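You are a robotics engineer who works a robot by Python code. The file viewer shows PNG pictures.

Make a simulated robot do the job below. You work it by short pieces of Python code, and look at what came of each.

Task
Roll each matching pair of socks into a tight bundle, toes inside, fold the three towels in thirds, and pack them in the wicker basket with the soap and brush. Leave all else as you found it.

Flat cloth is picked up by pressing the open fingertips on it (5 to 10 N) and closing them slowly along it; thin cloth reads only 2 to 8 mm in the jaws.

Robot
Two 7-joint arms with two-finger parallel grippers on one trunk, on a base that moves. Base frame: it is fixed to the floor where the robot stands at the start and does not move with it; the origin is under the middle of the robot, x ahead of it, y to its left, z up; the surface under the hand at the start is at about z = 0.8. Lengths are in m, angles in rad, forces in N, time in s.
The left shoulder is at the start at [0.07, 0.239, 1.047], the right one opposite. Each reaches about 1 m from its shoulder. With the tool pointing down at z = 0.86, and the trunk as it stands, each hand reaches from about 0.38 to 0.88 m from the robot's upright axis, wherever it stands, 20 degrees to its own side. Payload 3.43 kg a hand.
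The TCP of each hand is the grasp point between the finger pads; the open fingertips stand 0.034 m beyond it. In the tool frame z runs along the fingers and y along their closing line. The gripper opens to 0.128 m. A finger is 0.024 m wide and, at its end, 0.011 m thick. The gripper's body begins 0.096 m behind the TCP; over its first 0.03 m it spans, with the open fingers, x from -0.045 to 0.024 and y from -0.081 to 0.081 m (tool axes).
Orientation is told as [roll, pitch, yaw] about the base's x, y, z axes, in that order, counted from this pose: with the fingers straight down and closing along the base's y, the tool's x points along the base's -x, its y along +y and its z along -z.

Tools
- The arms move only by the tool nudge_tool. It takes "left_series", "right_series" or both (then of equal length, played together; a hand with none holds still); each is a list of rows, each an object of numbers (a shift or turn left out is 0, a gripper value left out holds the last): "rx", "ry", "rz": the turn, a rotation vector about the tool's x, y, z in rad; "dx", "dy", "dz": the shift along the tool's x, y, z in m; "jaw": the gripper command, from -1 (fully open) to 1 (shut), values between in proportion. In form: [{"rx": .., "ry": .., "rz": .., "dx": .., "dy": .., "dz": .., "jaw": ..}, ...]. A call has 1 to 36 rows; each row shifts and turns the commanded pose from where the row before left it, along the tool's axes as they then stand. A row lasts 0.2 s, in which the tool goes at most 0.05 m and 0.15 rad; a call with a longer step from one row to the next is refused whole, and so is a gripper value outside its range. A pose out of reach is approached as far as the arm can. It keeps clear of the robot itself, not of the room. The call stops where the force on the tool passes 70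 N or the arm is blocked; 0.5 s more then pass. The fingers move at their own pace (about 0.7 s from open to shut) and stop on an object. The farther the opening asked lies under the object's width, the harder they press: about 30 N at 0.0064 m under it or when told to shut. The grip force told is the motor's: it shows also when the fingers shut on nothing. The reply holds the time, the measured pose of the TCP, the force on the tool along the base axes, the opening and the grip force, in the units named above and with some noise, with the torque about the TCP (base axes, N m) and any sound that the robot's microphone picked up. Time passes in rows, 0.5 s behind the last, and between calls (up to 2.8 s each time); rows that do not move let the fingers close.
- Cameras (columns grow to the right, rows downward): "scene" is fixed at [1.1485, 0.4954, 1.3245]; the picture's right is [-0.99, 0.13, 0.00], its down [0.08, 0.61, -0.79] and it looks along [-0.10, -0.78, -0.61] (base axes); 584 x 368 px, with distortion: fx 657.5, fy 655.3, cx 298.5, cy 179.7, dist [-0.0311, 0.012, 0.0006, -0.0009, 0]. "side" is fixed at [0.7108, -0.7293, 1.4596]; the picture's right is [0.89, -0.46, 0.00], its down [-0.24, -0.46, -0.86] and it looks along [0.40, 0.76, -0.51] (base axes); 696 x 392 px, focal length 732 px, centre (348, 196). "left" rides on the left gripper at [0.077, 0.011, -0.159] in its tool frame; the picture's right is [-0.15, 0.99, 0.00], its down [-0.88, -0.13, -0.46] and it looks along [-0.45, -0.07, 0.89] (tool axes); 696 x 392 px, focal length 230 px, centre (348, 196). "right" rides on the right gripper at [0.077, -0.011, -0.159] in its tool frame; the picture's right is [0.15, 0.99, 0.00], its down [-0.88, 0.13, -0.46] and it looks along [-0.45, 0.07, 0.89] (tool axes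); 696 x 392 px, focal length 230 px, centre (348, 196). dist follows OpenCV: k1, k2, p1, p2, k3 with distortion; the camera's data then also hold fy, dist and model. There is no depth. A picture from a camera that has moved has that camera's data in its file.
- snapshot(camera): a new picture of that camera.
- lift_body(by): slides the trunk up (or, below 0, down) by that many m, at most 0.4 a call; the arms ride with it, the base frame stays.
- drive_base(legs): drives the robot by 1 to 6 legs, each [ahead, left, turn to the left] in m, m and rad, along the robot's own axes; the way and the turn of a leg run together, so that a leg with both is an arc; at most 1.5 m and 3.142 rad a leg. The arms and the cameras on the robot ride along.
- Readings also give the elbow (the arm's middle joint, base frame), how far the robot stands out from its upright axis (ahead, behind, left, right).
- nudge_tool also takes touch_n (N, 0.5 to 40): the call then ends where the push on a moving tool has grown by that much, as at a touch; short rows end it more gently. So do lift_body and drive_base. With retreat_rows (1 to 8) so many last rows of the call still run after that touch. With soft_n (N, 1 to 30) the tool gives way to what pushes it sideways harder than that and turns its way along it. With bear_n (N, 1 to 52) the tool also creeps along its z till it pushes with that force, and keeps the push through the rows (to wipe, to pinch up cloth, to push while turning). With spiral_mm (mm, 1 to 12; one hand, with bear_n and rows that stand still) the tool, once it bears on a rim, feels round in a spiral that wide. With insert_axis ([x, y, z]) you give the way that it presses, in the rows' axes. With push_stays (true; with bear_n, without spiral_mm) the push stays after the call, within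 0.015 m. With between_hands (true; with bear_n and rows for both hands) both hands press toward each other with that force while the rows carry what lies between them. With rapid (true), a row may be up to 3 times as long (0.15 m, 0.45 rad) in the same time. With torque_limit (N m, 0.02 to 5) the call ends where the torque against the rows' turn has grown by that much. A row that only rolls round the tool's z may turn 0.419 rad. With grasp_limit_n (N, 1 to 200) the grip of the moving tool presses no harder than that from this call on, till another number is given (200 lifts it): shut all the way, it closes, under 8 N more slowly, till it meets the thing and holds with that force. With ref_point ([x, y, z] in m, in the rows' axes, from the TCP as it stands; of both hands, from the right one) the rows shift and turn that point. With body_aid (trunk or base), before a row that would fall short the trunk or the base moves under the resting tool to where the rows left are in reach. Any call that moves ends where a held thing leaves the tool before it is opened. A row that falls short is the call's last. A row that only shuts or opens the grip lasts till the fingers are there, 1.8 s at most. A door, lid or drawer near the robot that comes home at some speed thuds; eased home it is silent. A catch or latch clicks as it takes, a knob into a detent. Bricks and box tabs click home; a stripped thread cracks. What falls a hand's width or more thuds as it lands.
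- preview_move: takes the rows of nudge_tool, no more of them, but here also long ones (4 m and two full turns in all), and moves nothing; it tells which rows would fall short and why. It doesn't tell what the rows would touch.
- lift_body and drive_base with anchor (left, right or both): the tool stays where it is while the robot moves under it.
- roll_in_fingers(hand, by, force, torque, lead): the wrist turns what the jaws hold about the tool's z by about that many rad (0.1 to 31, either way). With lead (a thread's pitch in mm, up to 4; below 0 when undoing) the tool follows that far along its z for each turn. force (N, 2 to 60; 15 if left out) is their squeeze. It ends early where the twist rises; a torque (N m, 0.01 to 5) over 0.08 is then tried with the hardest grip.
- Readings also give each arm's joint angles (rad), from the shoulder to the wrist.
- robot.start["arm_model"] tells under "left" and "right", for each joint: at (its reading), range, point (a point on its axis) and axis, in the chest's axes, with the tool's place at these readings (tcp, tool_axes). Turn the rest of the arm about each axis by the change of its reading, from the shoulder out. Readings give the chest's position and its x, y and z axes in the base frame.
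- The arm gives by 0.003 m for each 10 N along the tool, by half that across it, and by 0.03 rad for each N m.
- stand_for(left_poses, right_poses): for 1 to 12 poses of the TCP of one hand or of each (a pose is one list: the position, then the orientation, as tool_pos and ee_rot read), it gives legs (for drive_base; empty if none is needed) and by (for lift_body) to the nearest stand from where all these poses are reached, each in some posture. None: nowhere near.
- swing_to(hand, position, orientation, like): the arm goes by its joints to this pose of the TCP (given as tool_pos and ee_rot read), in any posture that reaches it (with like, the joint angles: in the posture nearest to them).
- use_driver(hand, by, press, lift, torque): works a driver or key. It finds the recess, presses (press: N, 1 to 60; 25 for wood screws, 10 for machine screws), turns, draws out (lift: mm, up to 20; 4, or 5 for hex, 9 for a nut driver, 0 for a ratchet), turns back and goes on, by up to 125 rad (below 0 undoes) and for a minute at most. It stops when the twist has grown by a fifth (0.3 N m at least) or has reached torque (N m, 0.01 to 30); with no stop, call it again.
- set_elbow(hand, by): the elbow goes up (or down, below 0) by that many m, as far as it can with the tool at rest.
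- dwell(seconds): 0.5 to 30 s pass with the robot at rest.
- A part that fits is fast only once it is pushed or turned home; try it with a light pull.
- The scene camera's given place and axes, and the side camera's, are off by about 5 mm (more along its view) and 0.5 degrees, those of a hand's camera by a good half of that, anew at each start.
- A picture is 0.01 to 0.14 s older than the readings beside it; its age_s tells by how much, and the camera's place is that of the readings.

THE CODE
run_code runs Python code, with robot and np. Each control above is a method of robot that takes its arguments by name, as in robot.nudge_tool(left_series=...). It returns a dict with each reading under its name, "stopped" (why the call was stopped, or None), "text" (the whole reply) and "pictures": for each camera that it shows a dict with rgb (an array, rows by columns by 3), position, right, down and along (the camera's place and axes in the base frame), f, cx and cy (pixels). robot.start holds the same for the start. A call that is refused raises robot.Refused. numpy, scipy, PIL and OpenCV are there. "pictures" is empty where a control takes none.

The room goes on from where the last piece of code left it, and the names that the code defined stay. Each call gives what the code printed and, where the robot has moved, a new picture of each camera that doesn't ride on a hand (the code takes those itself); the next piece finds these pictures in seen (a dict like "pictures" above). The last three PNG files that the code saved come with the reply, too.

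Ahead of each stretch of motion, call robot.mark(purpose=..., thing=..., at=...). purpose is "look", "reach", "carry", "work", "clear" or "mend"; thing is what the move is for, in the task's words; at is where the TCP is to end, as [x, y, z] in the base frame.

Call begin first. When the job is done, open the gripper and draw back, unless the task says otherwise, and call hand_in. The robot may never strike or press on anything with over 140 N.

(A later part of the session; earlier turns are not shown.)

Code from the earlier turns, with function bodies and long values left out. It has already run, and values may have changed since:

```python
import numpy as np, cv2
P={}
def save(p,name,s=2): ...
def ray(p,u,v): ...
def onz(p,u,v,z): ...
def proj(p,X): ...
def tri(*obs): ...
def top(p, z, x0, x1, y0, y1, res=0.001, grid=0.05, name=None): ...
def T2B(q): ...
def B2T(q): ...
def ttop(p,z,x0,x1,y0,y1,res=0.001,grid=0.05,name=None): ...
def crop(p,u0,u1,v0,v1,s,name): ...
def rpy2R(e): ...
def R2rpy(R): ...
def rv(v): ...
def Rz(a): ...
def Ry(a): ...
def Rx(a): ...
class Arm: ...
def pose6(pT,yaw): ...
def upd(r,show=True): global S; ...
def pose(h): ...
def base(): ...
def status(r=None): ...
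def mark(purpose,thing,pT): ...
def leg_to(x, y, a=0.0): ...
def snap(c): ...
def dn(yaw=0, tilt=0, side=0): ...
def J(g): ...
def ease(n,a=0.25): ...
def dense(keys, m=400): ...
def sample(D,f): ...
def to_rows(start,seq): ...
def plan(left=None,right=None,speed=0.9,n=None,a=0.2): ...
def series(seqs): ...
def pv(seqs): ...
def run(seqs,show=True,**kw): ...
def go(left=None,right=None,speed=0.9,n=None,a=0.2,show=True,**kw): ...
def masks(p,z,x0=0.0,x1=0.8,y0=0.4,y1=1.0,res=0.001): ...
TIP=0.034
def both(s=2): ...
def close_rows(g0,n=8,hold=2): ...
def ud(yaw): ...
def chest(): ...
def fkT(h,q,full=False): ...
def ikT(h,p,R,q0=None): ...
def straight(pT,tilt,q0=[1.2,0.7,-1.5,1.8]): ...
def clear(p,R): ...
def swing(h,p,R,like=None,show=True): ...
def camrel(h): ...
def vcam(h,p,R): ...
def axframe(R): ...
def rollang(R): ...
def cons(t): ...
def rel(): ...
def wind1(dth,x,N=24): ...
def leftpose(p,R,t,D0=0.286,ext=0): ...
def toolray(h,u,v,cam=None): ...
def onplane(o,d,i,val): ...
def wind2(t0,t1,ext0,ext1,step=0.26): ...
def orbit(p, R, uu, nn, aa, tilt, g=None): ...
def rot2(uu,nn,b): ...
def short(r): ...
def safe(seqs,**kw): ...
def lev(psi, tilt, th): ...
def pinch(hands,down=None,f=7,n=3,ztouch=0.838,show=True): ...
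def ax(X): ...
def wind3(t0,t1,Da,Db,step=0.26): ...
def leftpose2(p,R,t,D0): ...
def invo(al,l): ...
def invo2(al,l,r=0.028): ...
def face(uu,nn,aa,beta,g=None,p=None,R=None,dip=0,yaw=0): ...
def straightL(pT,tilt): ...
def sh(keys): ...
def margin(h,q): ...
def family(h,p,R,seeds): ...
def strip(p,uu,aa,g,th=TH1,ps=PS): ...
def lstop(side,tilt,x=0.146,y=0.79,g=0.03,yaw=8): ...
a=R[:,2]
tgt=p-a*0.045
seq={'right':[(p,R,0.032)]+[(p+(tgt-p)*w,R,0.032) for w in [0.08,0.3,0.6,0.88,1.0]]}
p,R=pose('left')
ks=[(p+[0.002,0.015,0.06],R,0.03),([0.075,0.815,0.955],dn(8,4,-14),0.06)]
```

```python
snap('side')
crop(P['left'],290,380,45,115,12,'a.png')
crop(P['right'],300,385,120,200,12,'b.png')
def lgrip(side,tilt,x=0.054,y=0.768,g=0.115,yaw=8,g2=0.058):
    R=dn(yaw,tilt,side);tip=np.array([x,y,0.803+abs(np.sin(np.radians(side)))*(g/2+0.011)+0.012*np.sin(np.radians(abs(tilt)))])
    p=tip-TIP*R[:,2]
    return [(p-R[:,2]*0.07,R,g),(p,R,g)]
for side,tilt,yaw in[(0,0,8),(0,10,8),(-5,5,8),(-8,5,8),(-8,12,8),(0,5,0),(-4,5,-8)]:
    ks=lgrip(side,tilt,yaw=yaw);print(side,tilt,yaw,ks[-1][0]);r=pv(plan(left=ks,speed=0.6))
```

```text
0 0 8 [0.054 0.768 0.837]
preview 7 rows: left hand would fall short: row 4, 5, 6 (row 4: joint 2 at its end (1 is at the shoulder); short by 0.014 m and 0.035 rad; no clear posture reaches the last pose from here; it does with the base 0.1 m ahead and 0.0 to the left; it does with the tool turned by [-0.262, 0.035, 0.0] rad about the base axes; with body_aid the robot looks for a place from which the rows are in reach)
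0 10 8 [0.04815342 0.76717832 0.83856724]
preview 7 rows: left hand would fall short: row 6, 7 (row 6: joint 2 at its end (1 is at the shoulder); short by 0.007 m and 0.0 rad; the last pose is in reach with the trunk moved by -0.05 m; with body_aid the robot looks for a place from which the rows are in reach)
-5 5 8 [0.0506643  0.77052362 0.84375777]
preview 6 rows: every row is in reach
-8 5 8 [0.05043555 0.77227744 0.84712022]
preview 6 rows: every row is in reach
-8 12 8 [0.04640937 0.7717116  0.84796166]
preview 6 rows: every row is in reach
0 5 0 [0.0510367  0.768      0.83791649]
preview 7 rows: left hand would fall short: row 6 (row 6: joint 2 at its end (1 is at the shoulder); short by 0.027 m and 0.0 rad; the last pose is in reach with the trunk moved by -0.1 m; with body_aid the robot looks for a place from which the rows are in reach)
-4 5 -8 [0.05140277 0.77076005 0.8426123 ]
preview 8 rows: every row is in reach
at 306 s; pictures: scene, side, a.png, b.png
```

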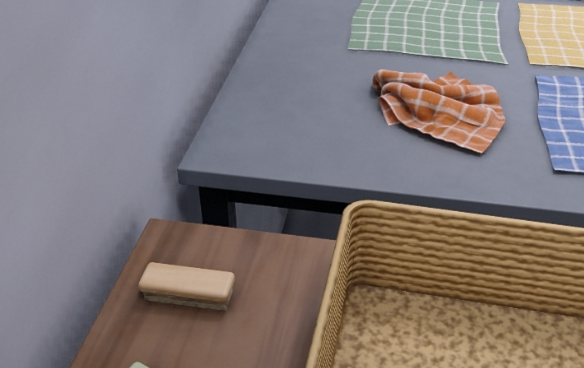

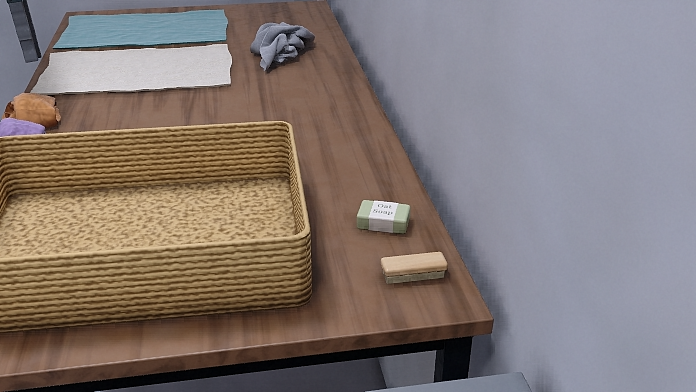

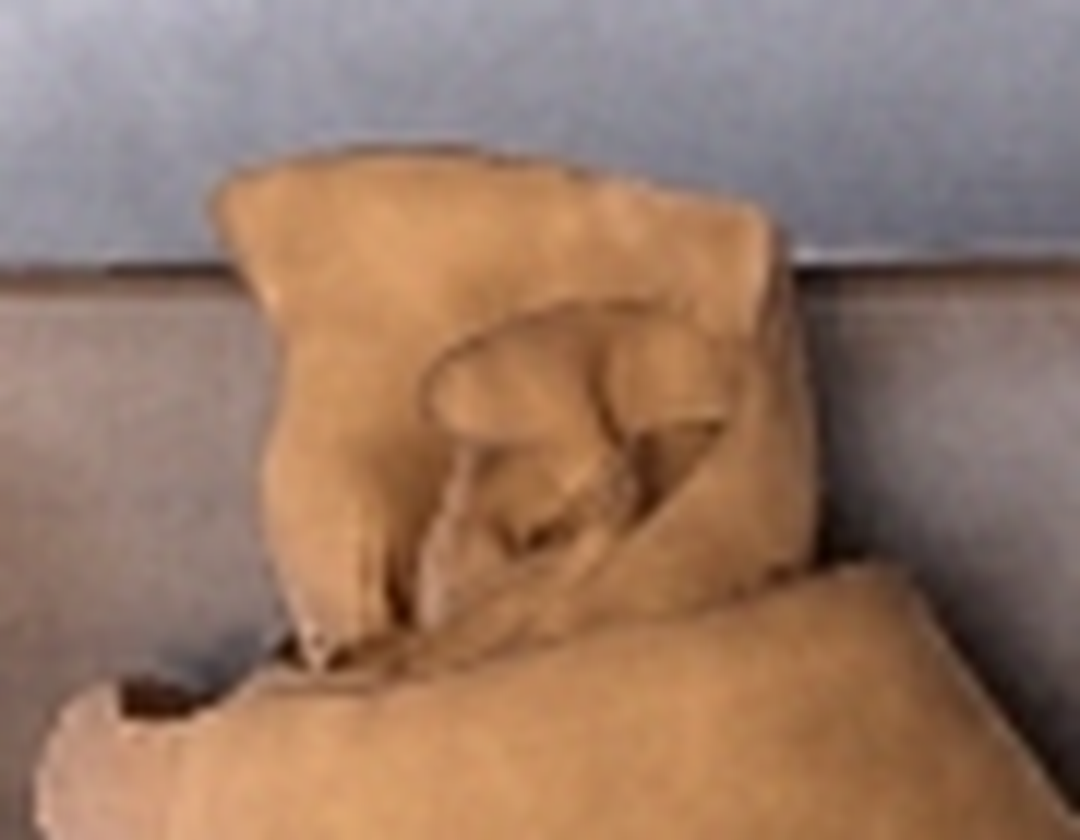

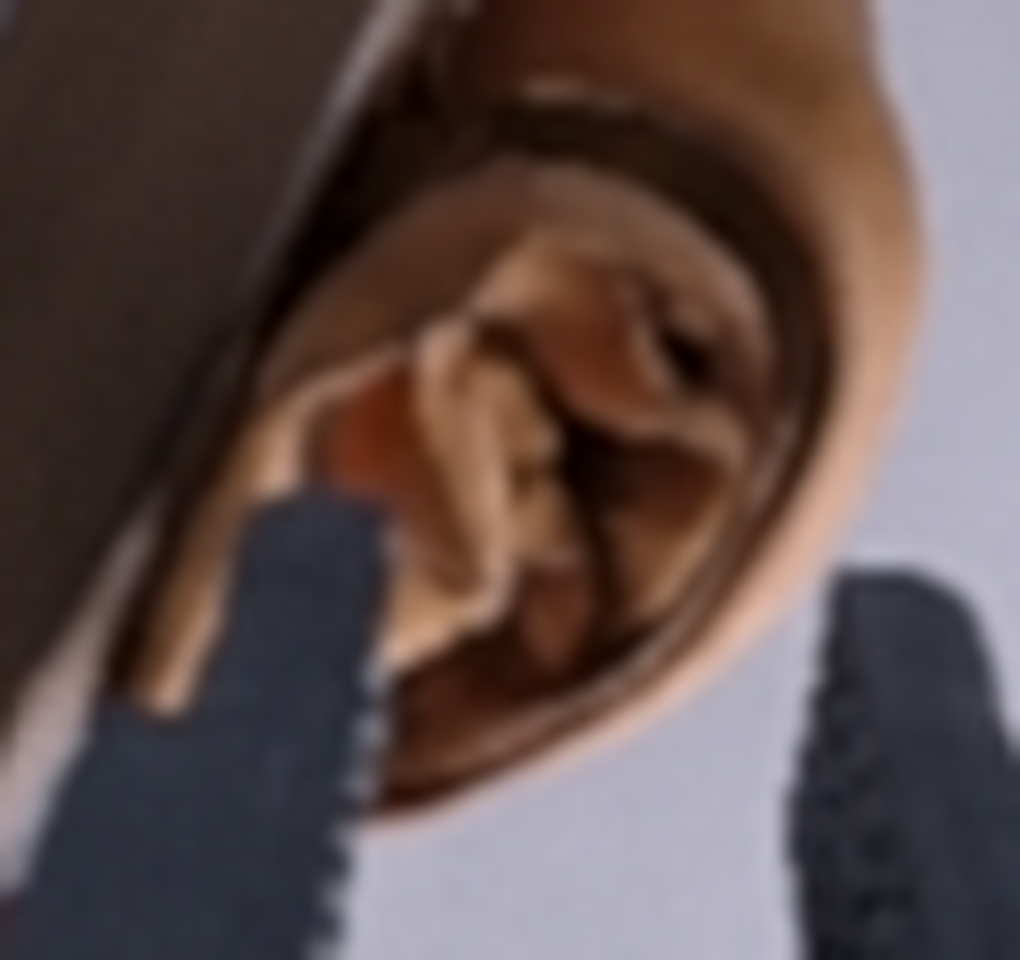

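```python
for l,r_ in[((307.9,61.7),(311.5,178)),((354.2,62.9),(335.8,147.5)),((340,58.5),(324,154)),((325.5,77),(341,170)),((328,81),(341,170))]:
    t=tri((P['left'],*l),(P['right'],*r_));print(t if not isinstance(t,tuple) else (B2T(t[0]),t[1:]), B2T(t) if not isinstance(t,tuple) else '')
for y in (0.72,0.75,0.8):
    print([np.round(proj(P['right'],T2B(np.array([0.03,y,z]))),1) for z in(0.8,0.82,0.84,0.86)])
```

```text
(array([-0.00464284,  0.73834717,  0.8099    ]), ([array([2.5, 0.7]), array([-0.4,  2.9])],)) 
(array([-0.00453029,  0.78465125,  0.8141    ]), ([array([-5.7, -0.7]), array([ 2. , -6.7])],)) 
(array([-0.00830787,  0.77081542,  0.8079    ]), ([array([-2.3, -0.4]), array([ 0.7, -2.8])],)) 
(array([0.00802322, 0.76100596, 0.8311    ]), ([array([-1.3, -0.3]), array([ 0.3, -1.4])],)) 
(array([0.01161689, 0.76190903, 0.831     ]), ([array([-2.7, -0.6]), array([ 0.6, -2.9])],)) 
[array([299.5, 182.4]), array([315.3, 190.5]), array([330.7, 198.4]), array([345.6, 206.1])]
[array([311.5, 159.3]), array([327.6, 168.1]), array([343.3, 176.5]), array([358.5, 184.8])]
[array([333.2, 117.5]), array([349.9, 127.4]), array([366., 137.]), array([381.7, 146.2])]
at 306 s; pictures: none, as the robot has not moved
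```

```python
ks=lgrip(-5,4,x=0.055,y=0.7705,g=0.123,yaw=9)
mark('mend','orange sock roll',ks[-1][0])
sq=plan(left=ks,speed=0.55)
p,R,_=ks[-1]
sq['left']+= [(p+[0,0,-0.0025*w],R,g) for w,g in[(0.3,0.105),(0.6,0.085),(0.85,0.07),(1,0.06)]]
safe(sq)
both();snap('side')
crop(P['right'],280,410,80,230,7,'b.png')
crop(P['left'],230,470,0,200,5,'a.png')
ttop(P['left'],0.82,-0.06,0.16,0.55,0.9,res=0.0004,grid=0.02,name='top.png')
```

```text
preview 11 rows: every row is in reach
  > left joints allow a turn about the tool's z of: [4.363, -1.571]
left p [0.0523 0.7726 0.8417] rpy [-4.9 -3.9  9. ] F [-0.4 -0.2  0.6] gap 0.0581 grip 0.2 q [ 1.37 -0.35 -1.62  0.89  1.36 -1.37  1.41]
right p [-0.0547  0.7588  0.8377] rpy [ 87.7 -21.2 -81.2] F [0.9 1.4 2.2] gap 0.0315 grip 0.0 q [ 1.04  0.98 -2.26  2.22 -1.06 -1.54 -2.96]
t 314.5 base [-0.557  1.039  0.002] chest z 1.1974
at 315 s; pictures: scene, side, b.png, a.png, top.png
```

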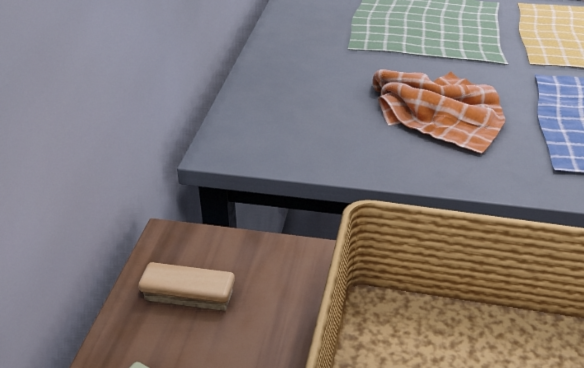

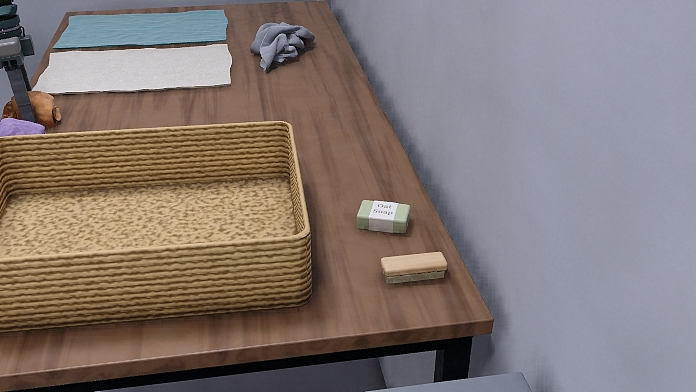

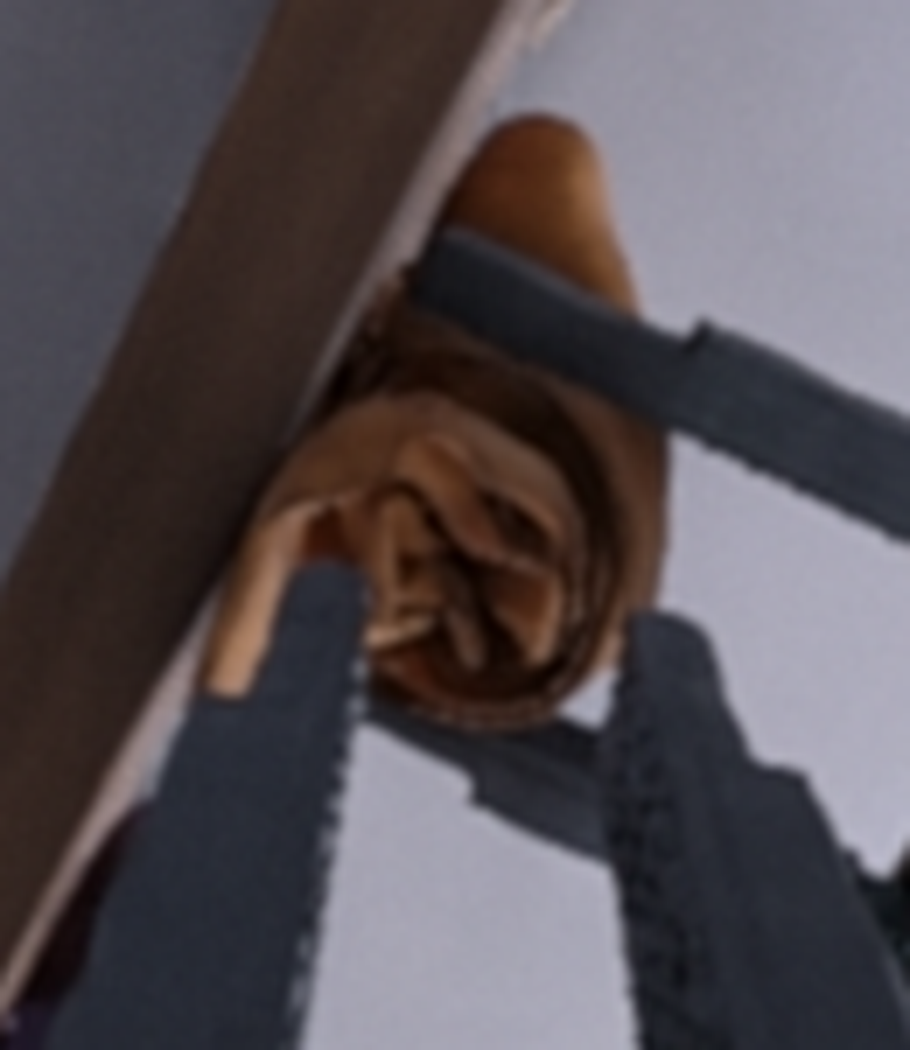

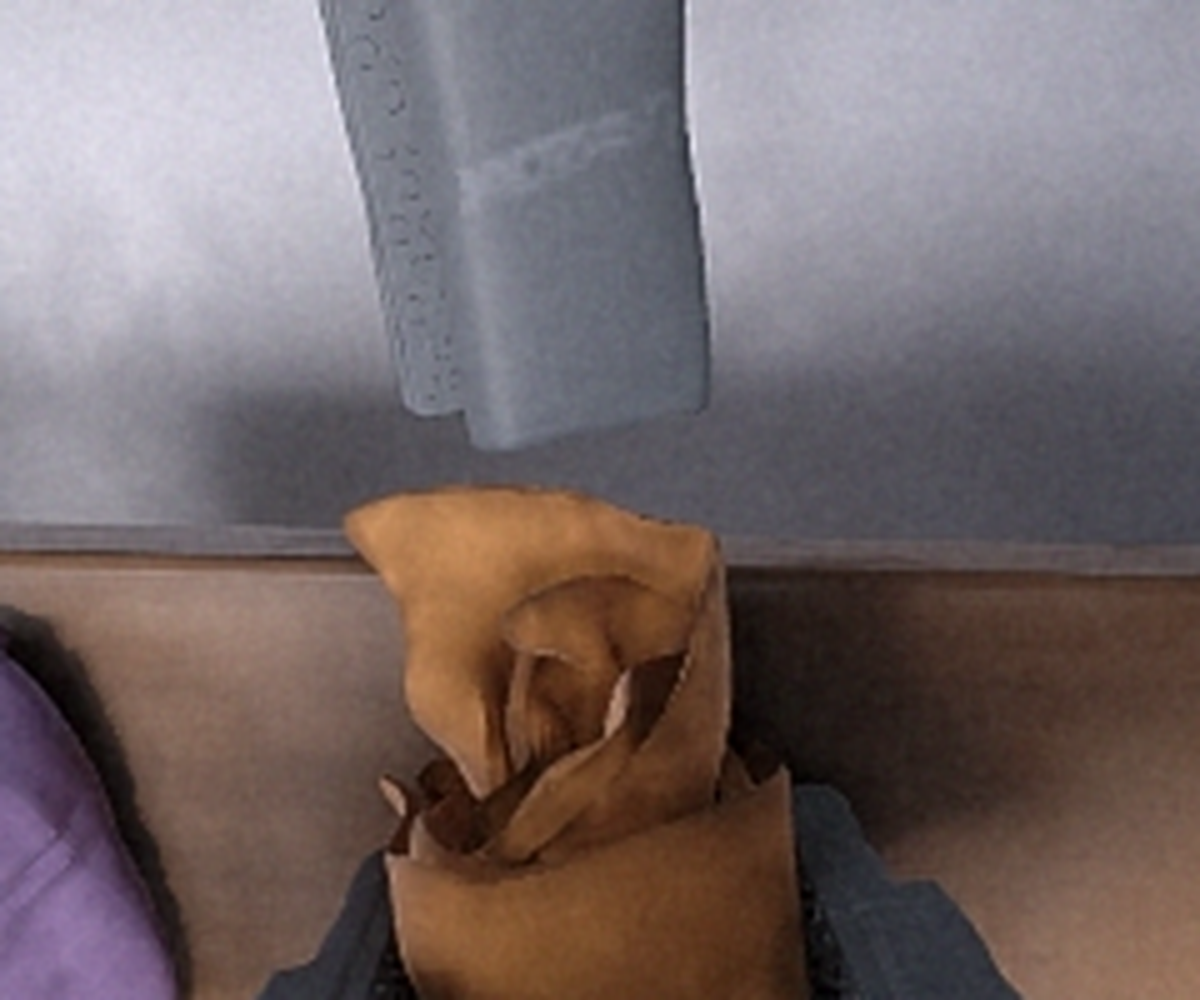

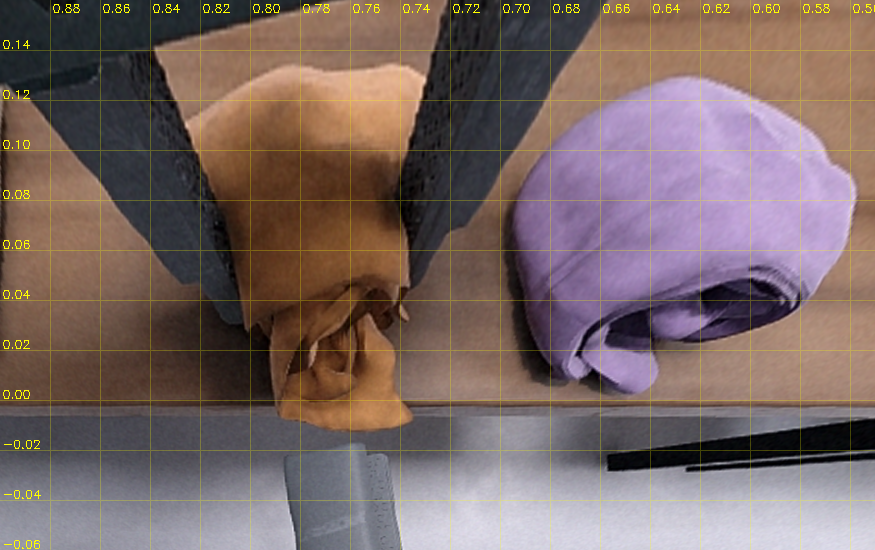

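```python
pl,RL=pose('left');pr,RR=pose('right')
Rn=lev(8,2,1.45)
mark('mend','orange sock roll',pl+[0,0,0.018])
sq=plan(left=[(pl,RL,0.052),(pl+[0,0,0.018],RL,0.052)],right=[([-0.055,0.757,0.838],Rn,0.034)],n=5)
sq['left']=[(pl+[0,0,0.018*w],RL,0.052) for w in(0,0.15,0.5,0.85,1)]
safe(sq)
both();snap('side')
crop(P['right'],280,410,80,230,7,'b.png')
crop(P['left'],230,470,0,200,5,'a.png')
```

```text
preview 5 rows: every row is in reach
  > left joints allow a turn about the tool's z of: [4.363, -1.571]
  > right joints allow a turn about the tool's z of: [5.934, -0.349]
left p [0.0521 0.7726 0.8593] rpy [-4.9 -3.8  9. ] F [-0.3  0.1 -0.7] gap 0.0517 grip 0.3 q [ 1.4  -0.35 -1.61  0.91  1.37 -1.39  1.42]
right p [-0.0554  0.7573  0.8378] rpy [ 88.2  -7.  -81.7] F [0.2 1.2 2.3] gap 0.0345 grip 0.0 q [ 1.01  1.   -2.21  2.22 -1.07 -1.52 -2.73]
t 316.0 base [-0.557  1.039  0.002] chest z 1.1974
at 317 s; pictures: scene, side, right.png, b.png, a.png
```

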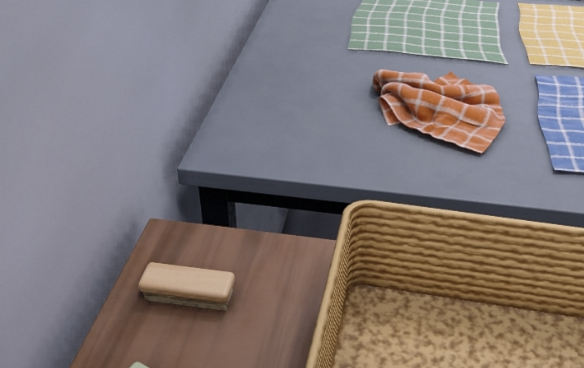

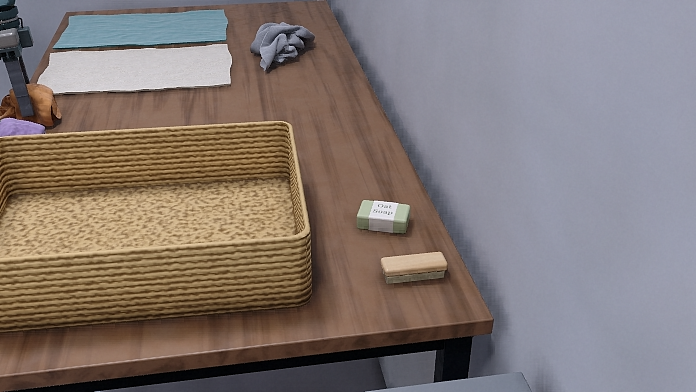

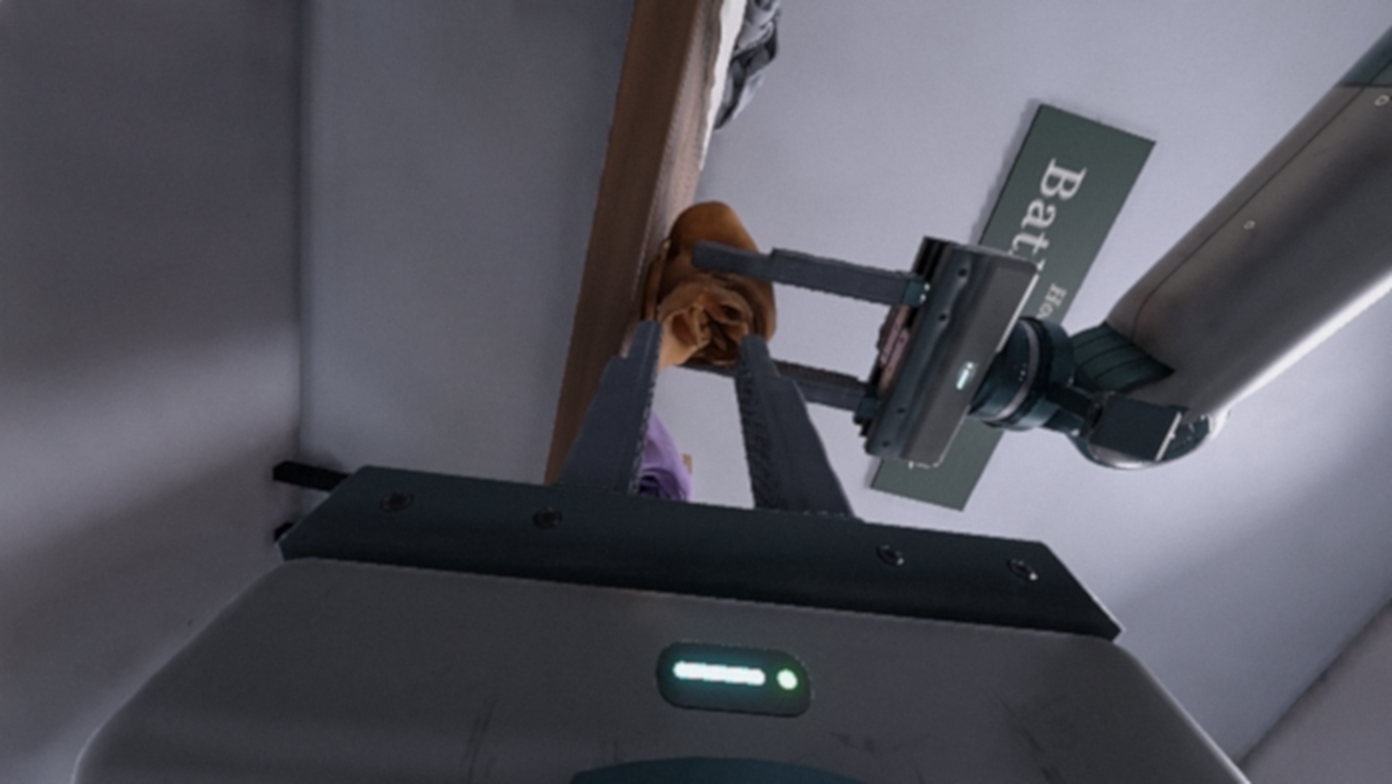

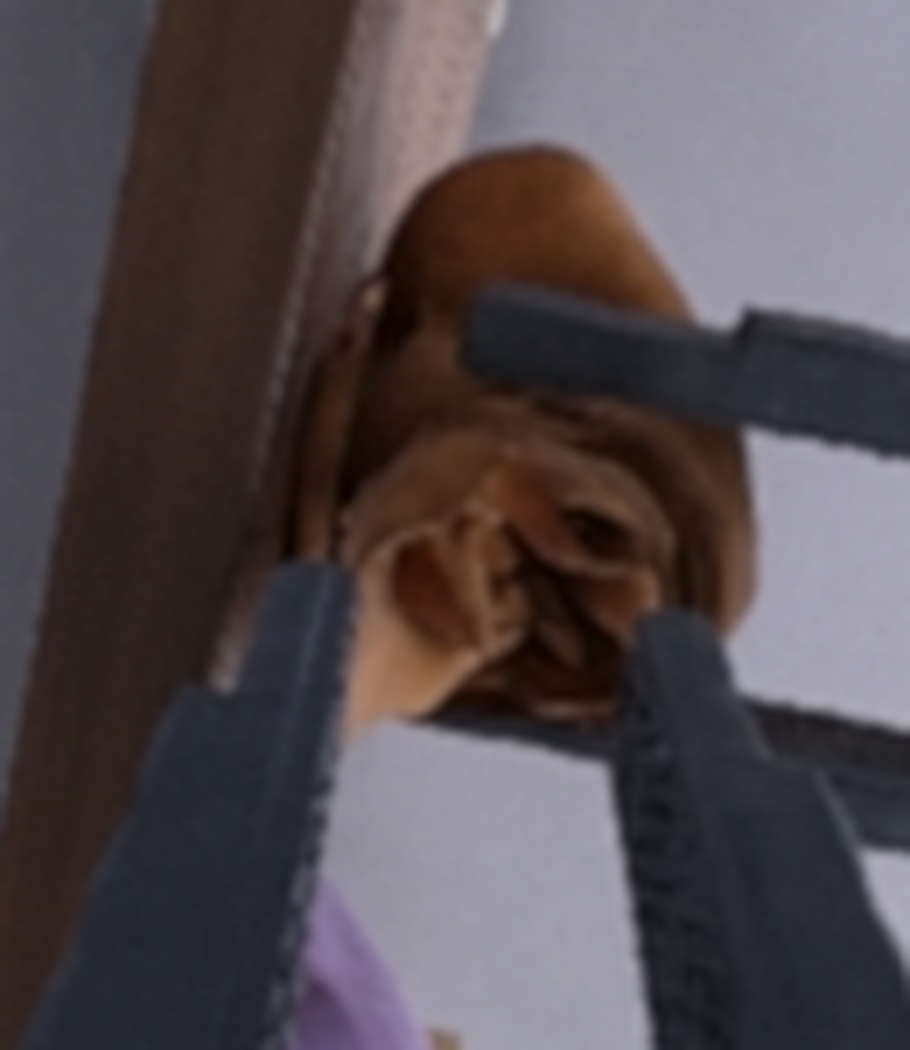

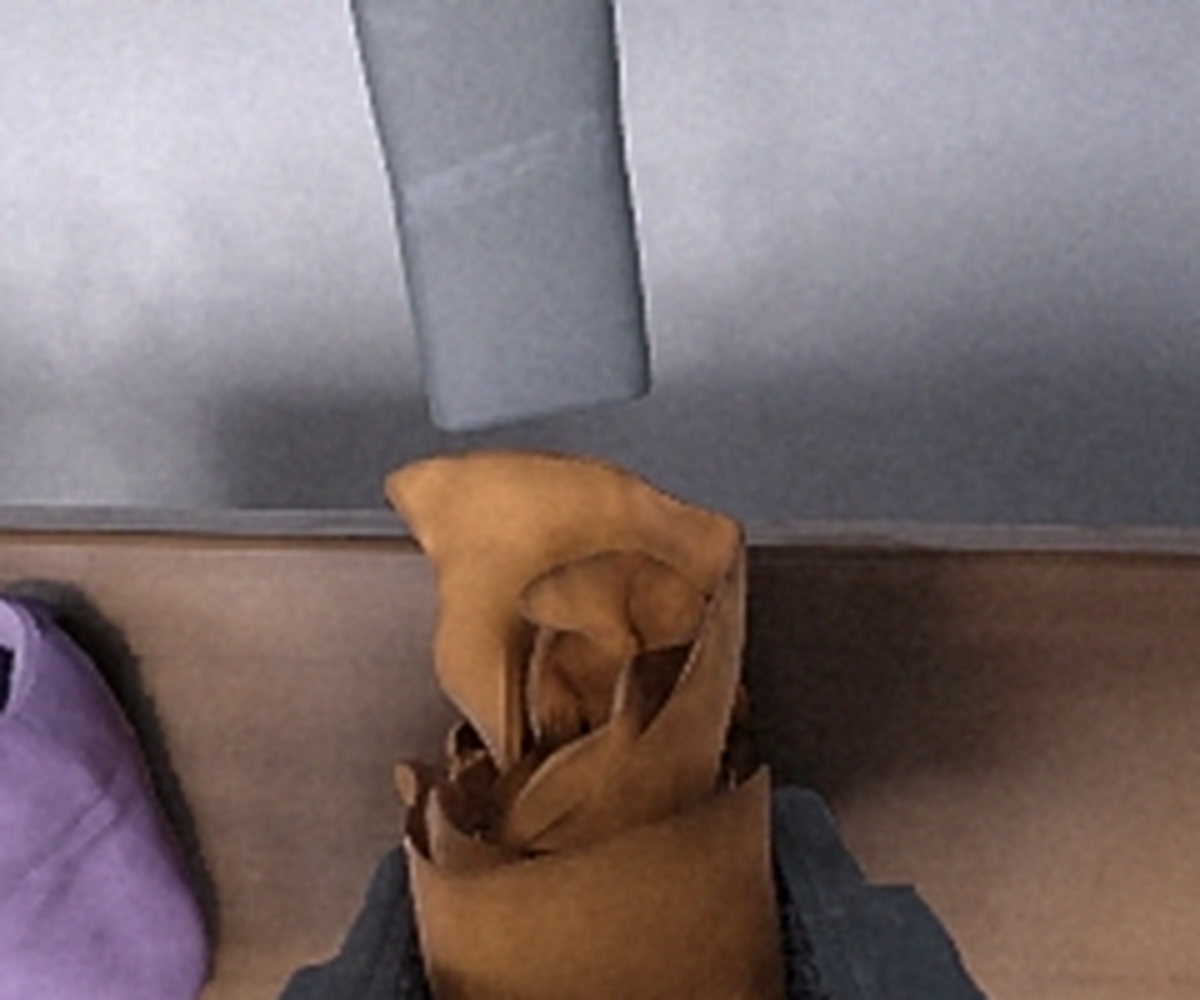

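```python
Rn=lev(9,2,1.45);a=Rn[:,2]
def tipp(x,y,z): return np.array([x,y,z])-TIP*a
mark('mend','orange sock roll',tipp(0.06,0.773,0.85))
seq={'right':[(tipp(-0.016,0.763,0.8345),Rn,0.038),(tipp(-0.004,0.765,0.834),Rn,0.038),(tipp(0.008,0.7665,0.834),Rn,0.038),(tipp(0.012,0.767,0.835),Rn,0.03),(tipp(0.012,0.767,0.840),Rn,0.0)]
  +[(tipp(x,0.767+(x-0.012)*0.13,z),Rn,0.0) for x,z in[(0.014,0.845),(0.022,0.85),(0.034,0.852),(0.048,0.852),(0.06,0.852)]]}
safe(seq)
both();snap('side')
crop(P['right'],280,410,80,230,7,'b.png')
crop(P['left'],230,470,40,270,5,'a.png')
crop(P['side'],0,110,60,150,9,'c.png')
```

```text
preview 10 rows: every row is in reach
  > right joints allow a turn about the tool's z of: [6.283, -0.524]
left p [0.0523 0.7731 0.8594] rpy [-4.8 -3.8  9. ] F [ 0.9  0.4 -0.3] gap 0.0515 grip 0.0 q [ 1.4  -0.35 -1.6   0.91  1.37 -1.4   1.42]
right p [0.0263 0.7678 0.8531] rpy [ 88.2  -6.8 -80.8] F [-0.9  1.3  2.1] gap 0.0035 grip 30.3 q [ 1.14  0.95 -2.16  2.12 -0.92 -1.38 -2.68]
t 319.5 base [-0.557  1.039  0.002] chest z 1.1973
at 320 s; pictures: scene, side, b.png, a.png, c.png
```

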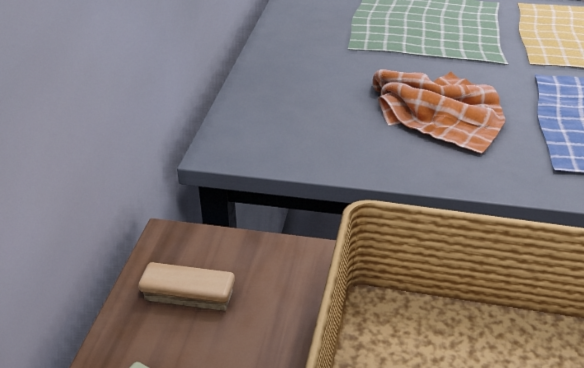

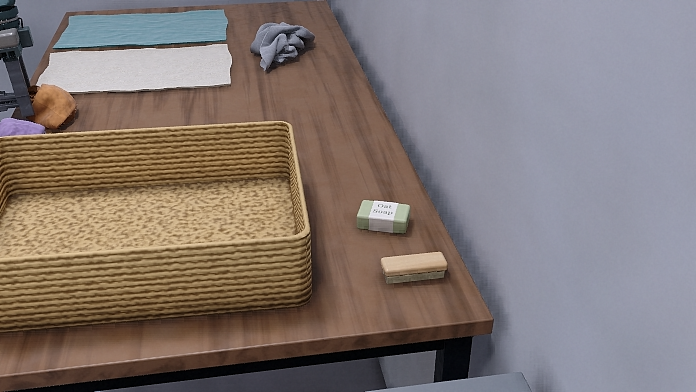

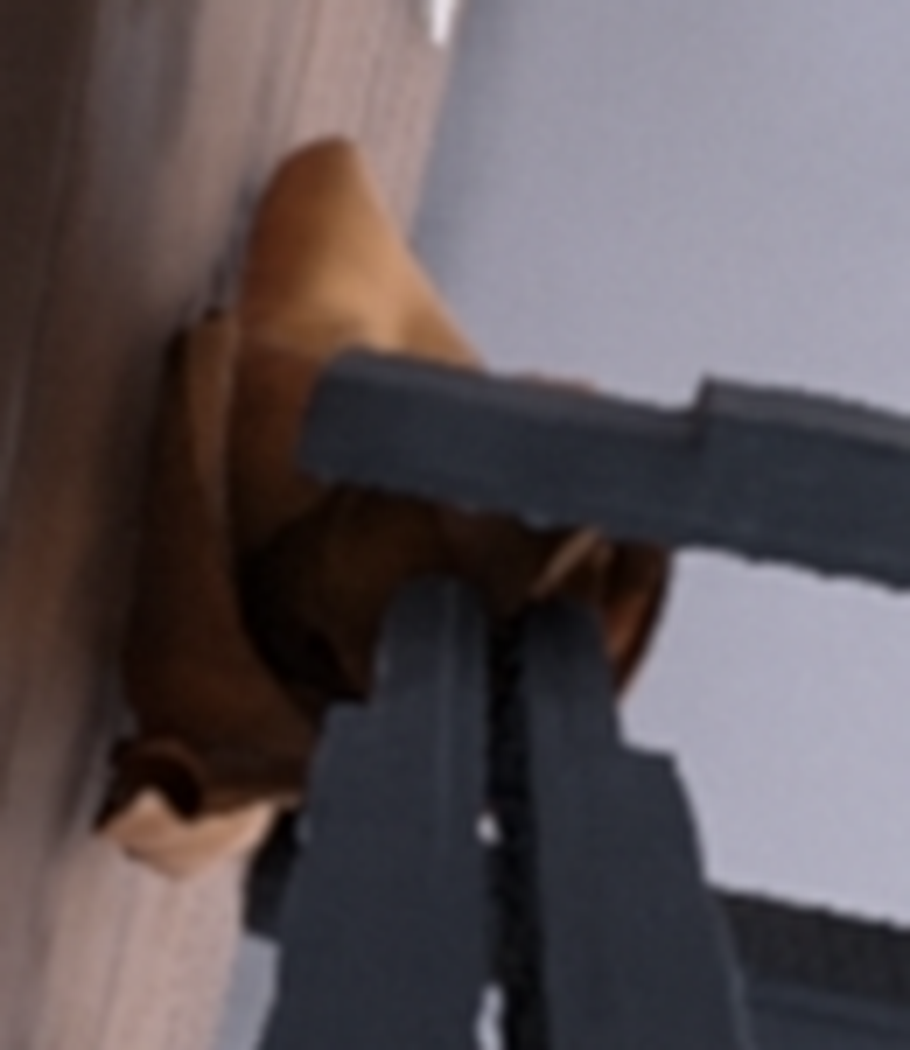

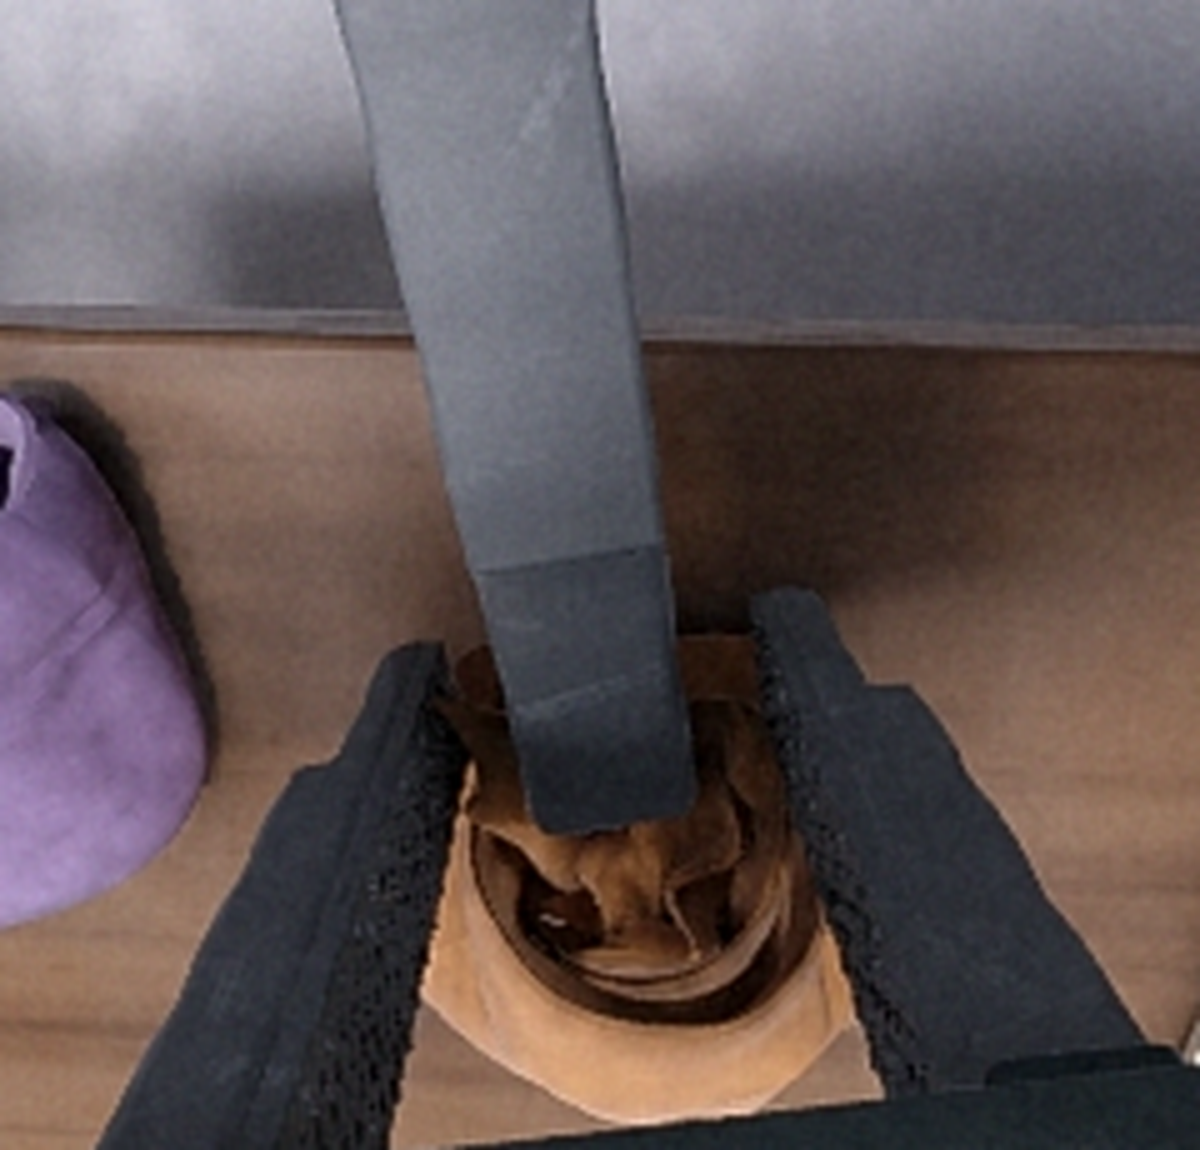

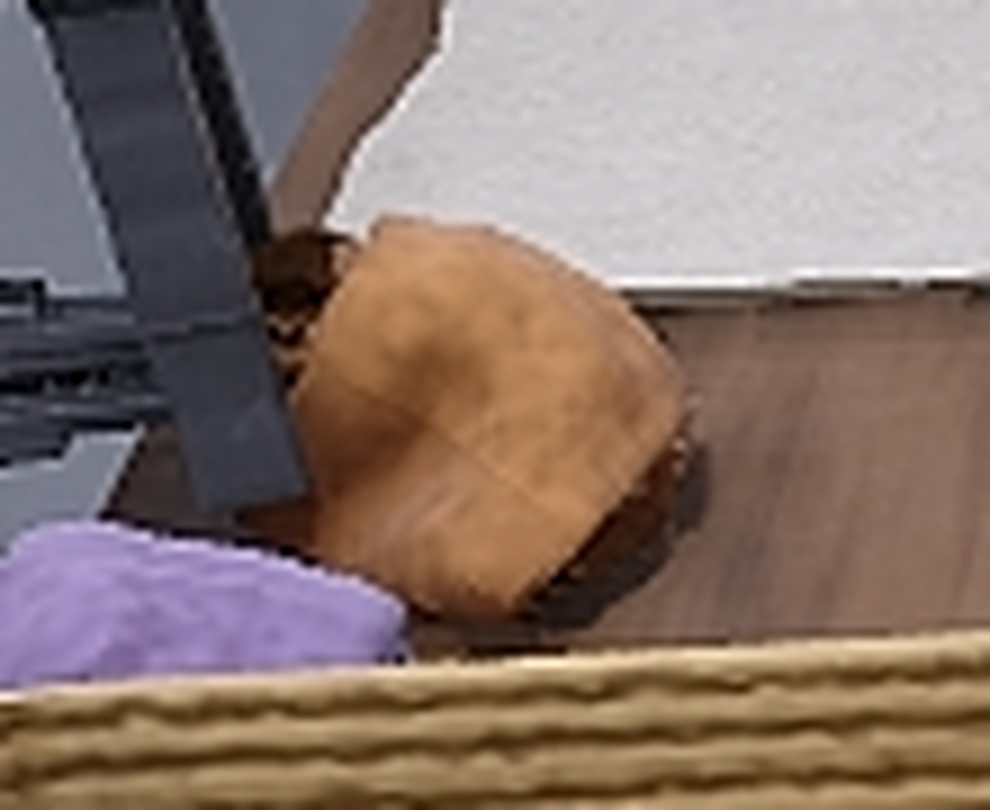

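```python
pl,RL=pose('left')
mark('mend','orange sock roll',tipp(0.02,0.768,0.838))
R_=[(tipp(0.066,0.774,0.847),Rn,0.0),(tipp(0.076,0.7755,0.839),Rn,0.0),(tipp(0.084,0.7765,0.835),Rn,0.0),(tipp(0.086,0.777,0.8355),Rn,0.0),(tipp(0.086,0.777,0.8375),Rn,0.03)]+[(tipp(x,0.767+(x-0.012)*0.13,0.8375),Rn,0.03) for x in(0.083,0.073,0.058,0.04,0.022,0.012)]
L_=[(pl+[0,0,-0.017*w],RL,0.052) for w in(0.2,0.6,0.9,1,1,1,1,1,1,1,1)]
safe({'left':L_,'right':R_})
both();snap('side')
crop(P['right'],280,410,80,230,7,'b.png')
crop(P['left'],230,470,40,270,5,'a.png')
crop(P['side'],0,110,60,150,9,'c.png')
```

```text
preview 11 rows: every row is in reach
  > left joints allow a turn about the tool's z of: [4.363, -1.571]
  > right joints allow a turn about the tool's z of: [5.934, -0.349]
left p [0.0523 0.7728 0.8425] rpy [-4.8 -3.8  9. ] F [-0.2  0.   0. ] gap 0.0515 grip 0.1 q [ 1.37 -0.35 -1.61  0.89  1.35 -1.38  1.41]
right p [-0.021   0.762   0.8394] rpy [ 87.7  -7.1 -80.7] F [0.5 1.4 2.6] gap 0.0295 grip 0.1 q [ 1.06  0.98 -2.19  2.17 -1.01 -1.44 -2.7 ]
t 322.4 base [-0.557  1.039  0.002] chest z 1.1978
at 323 s; pictures: scene, side, b.png, a.png, c.png
```

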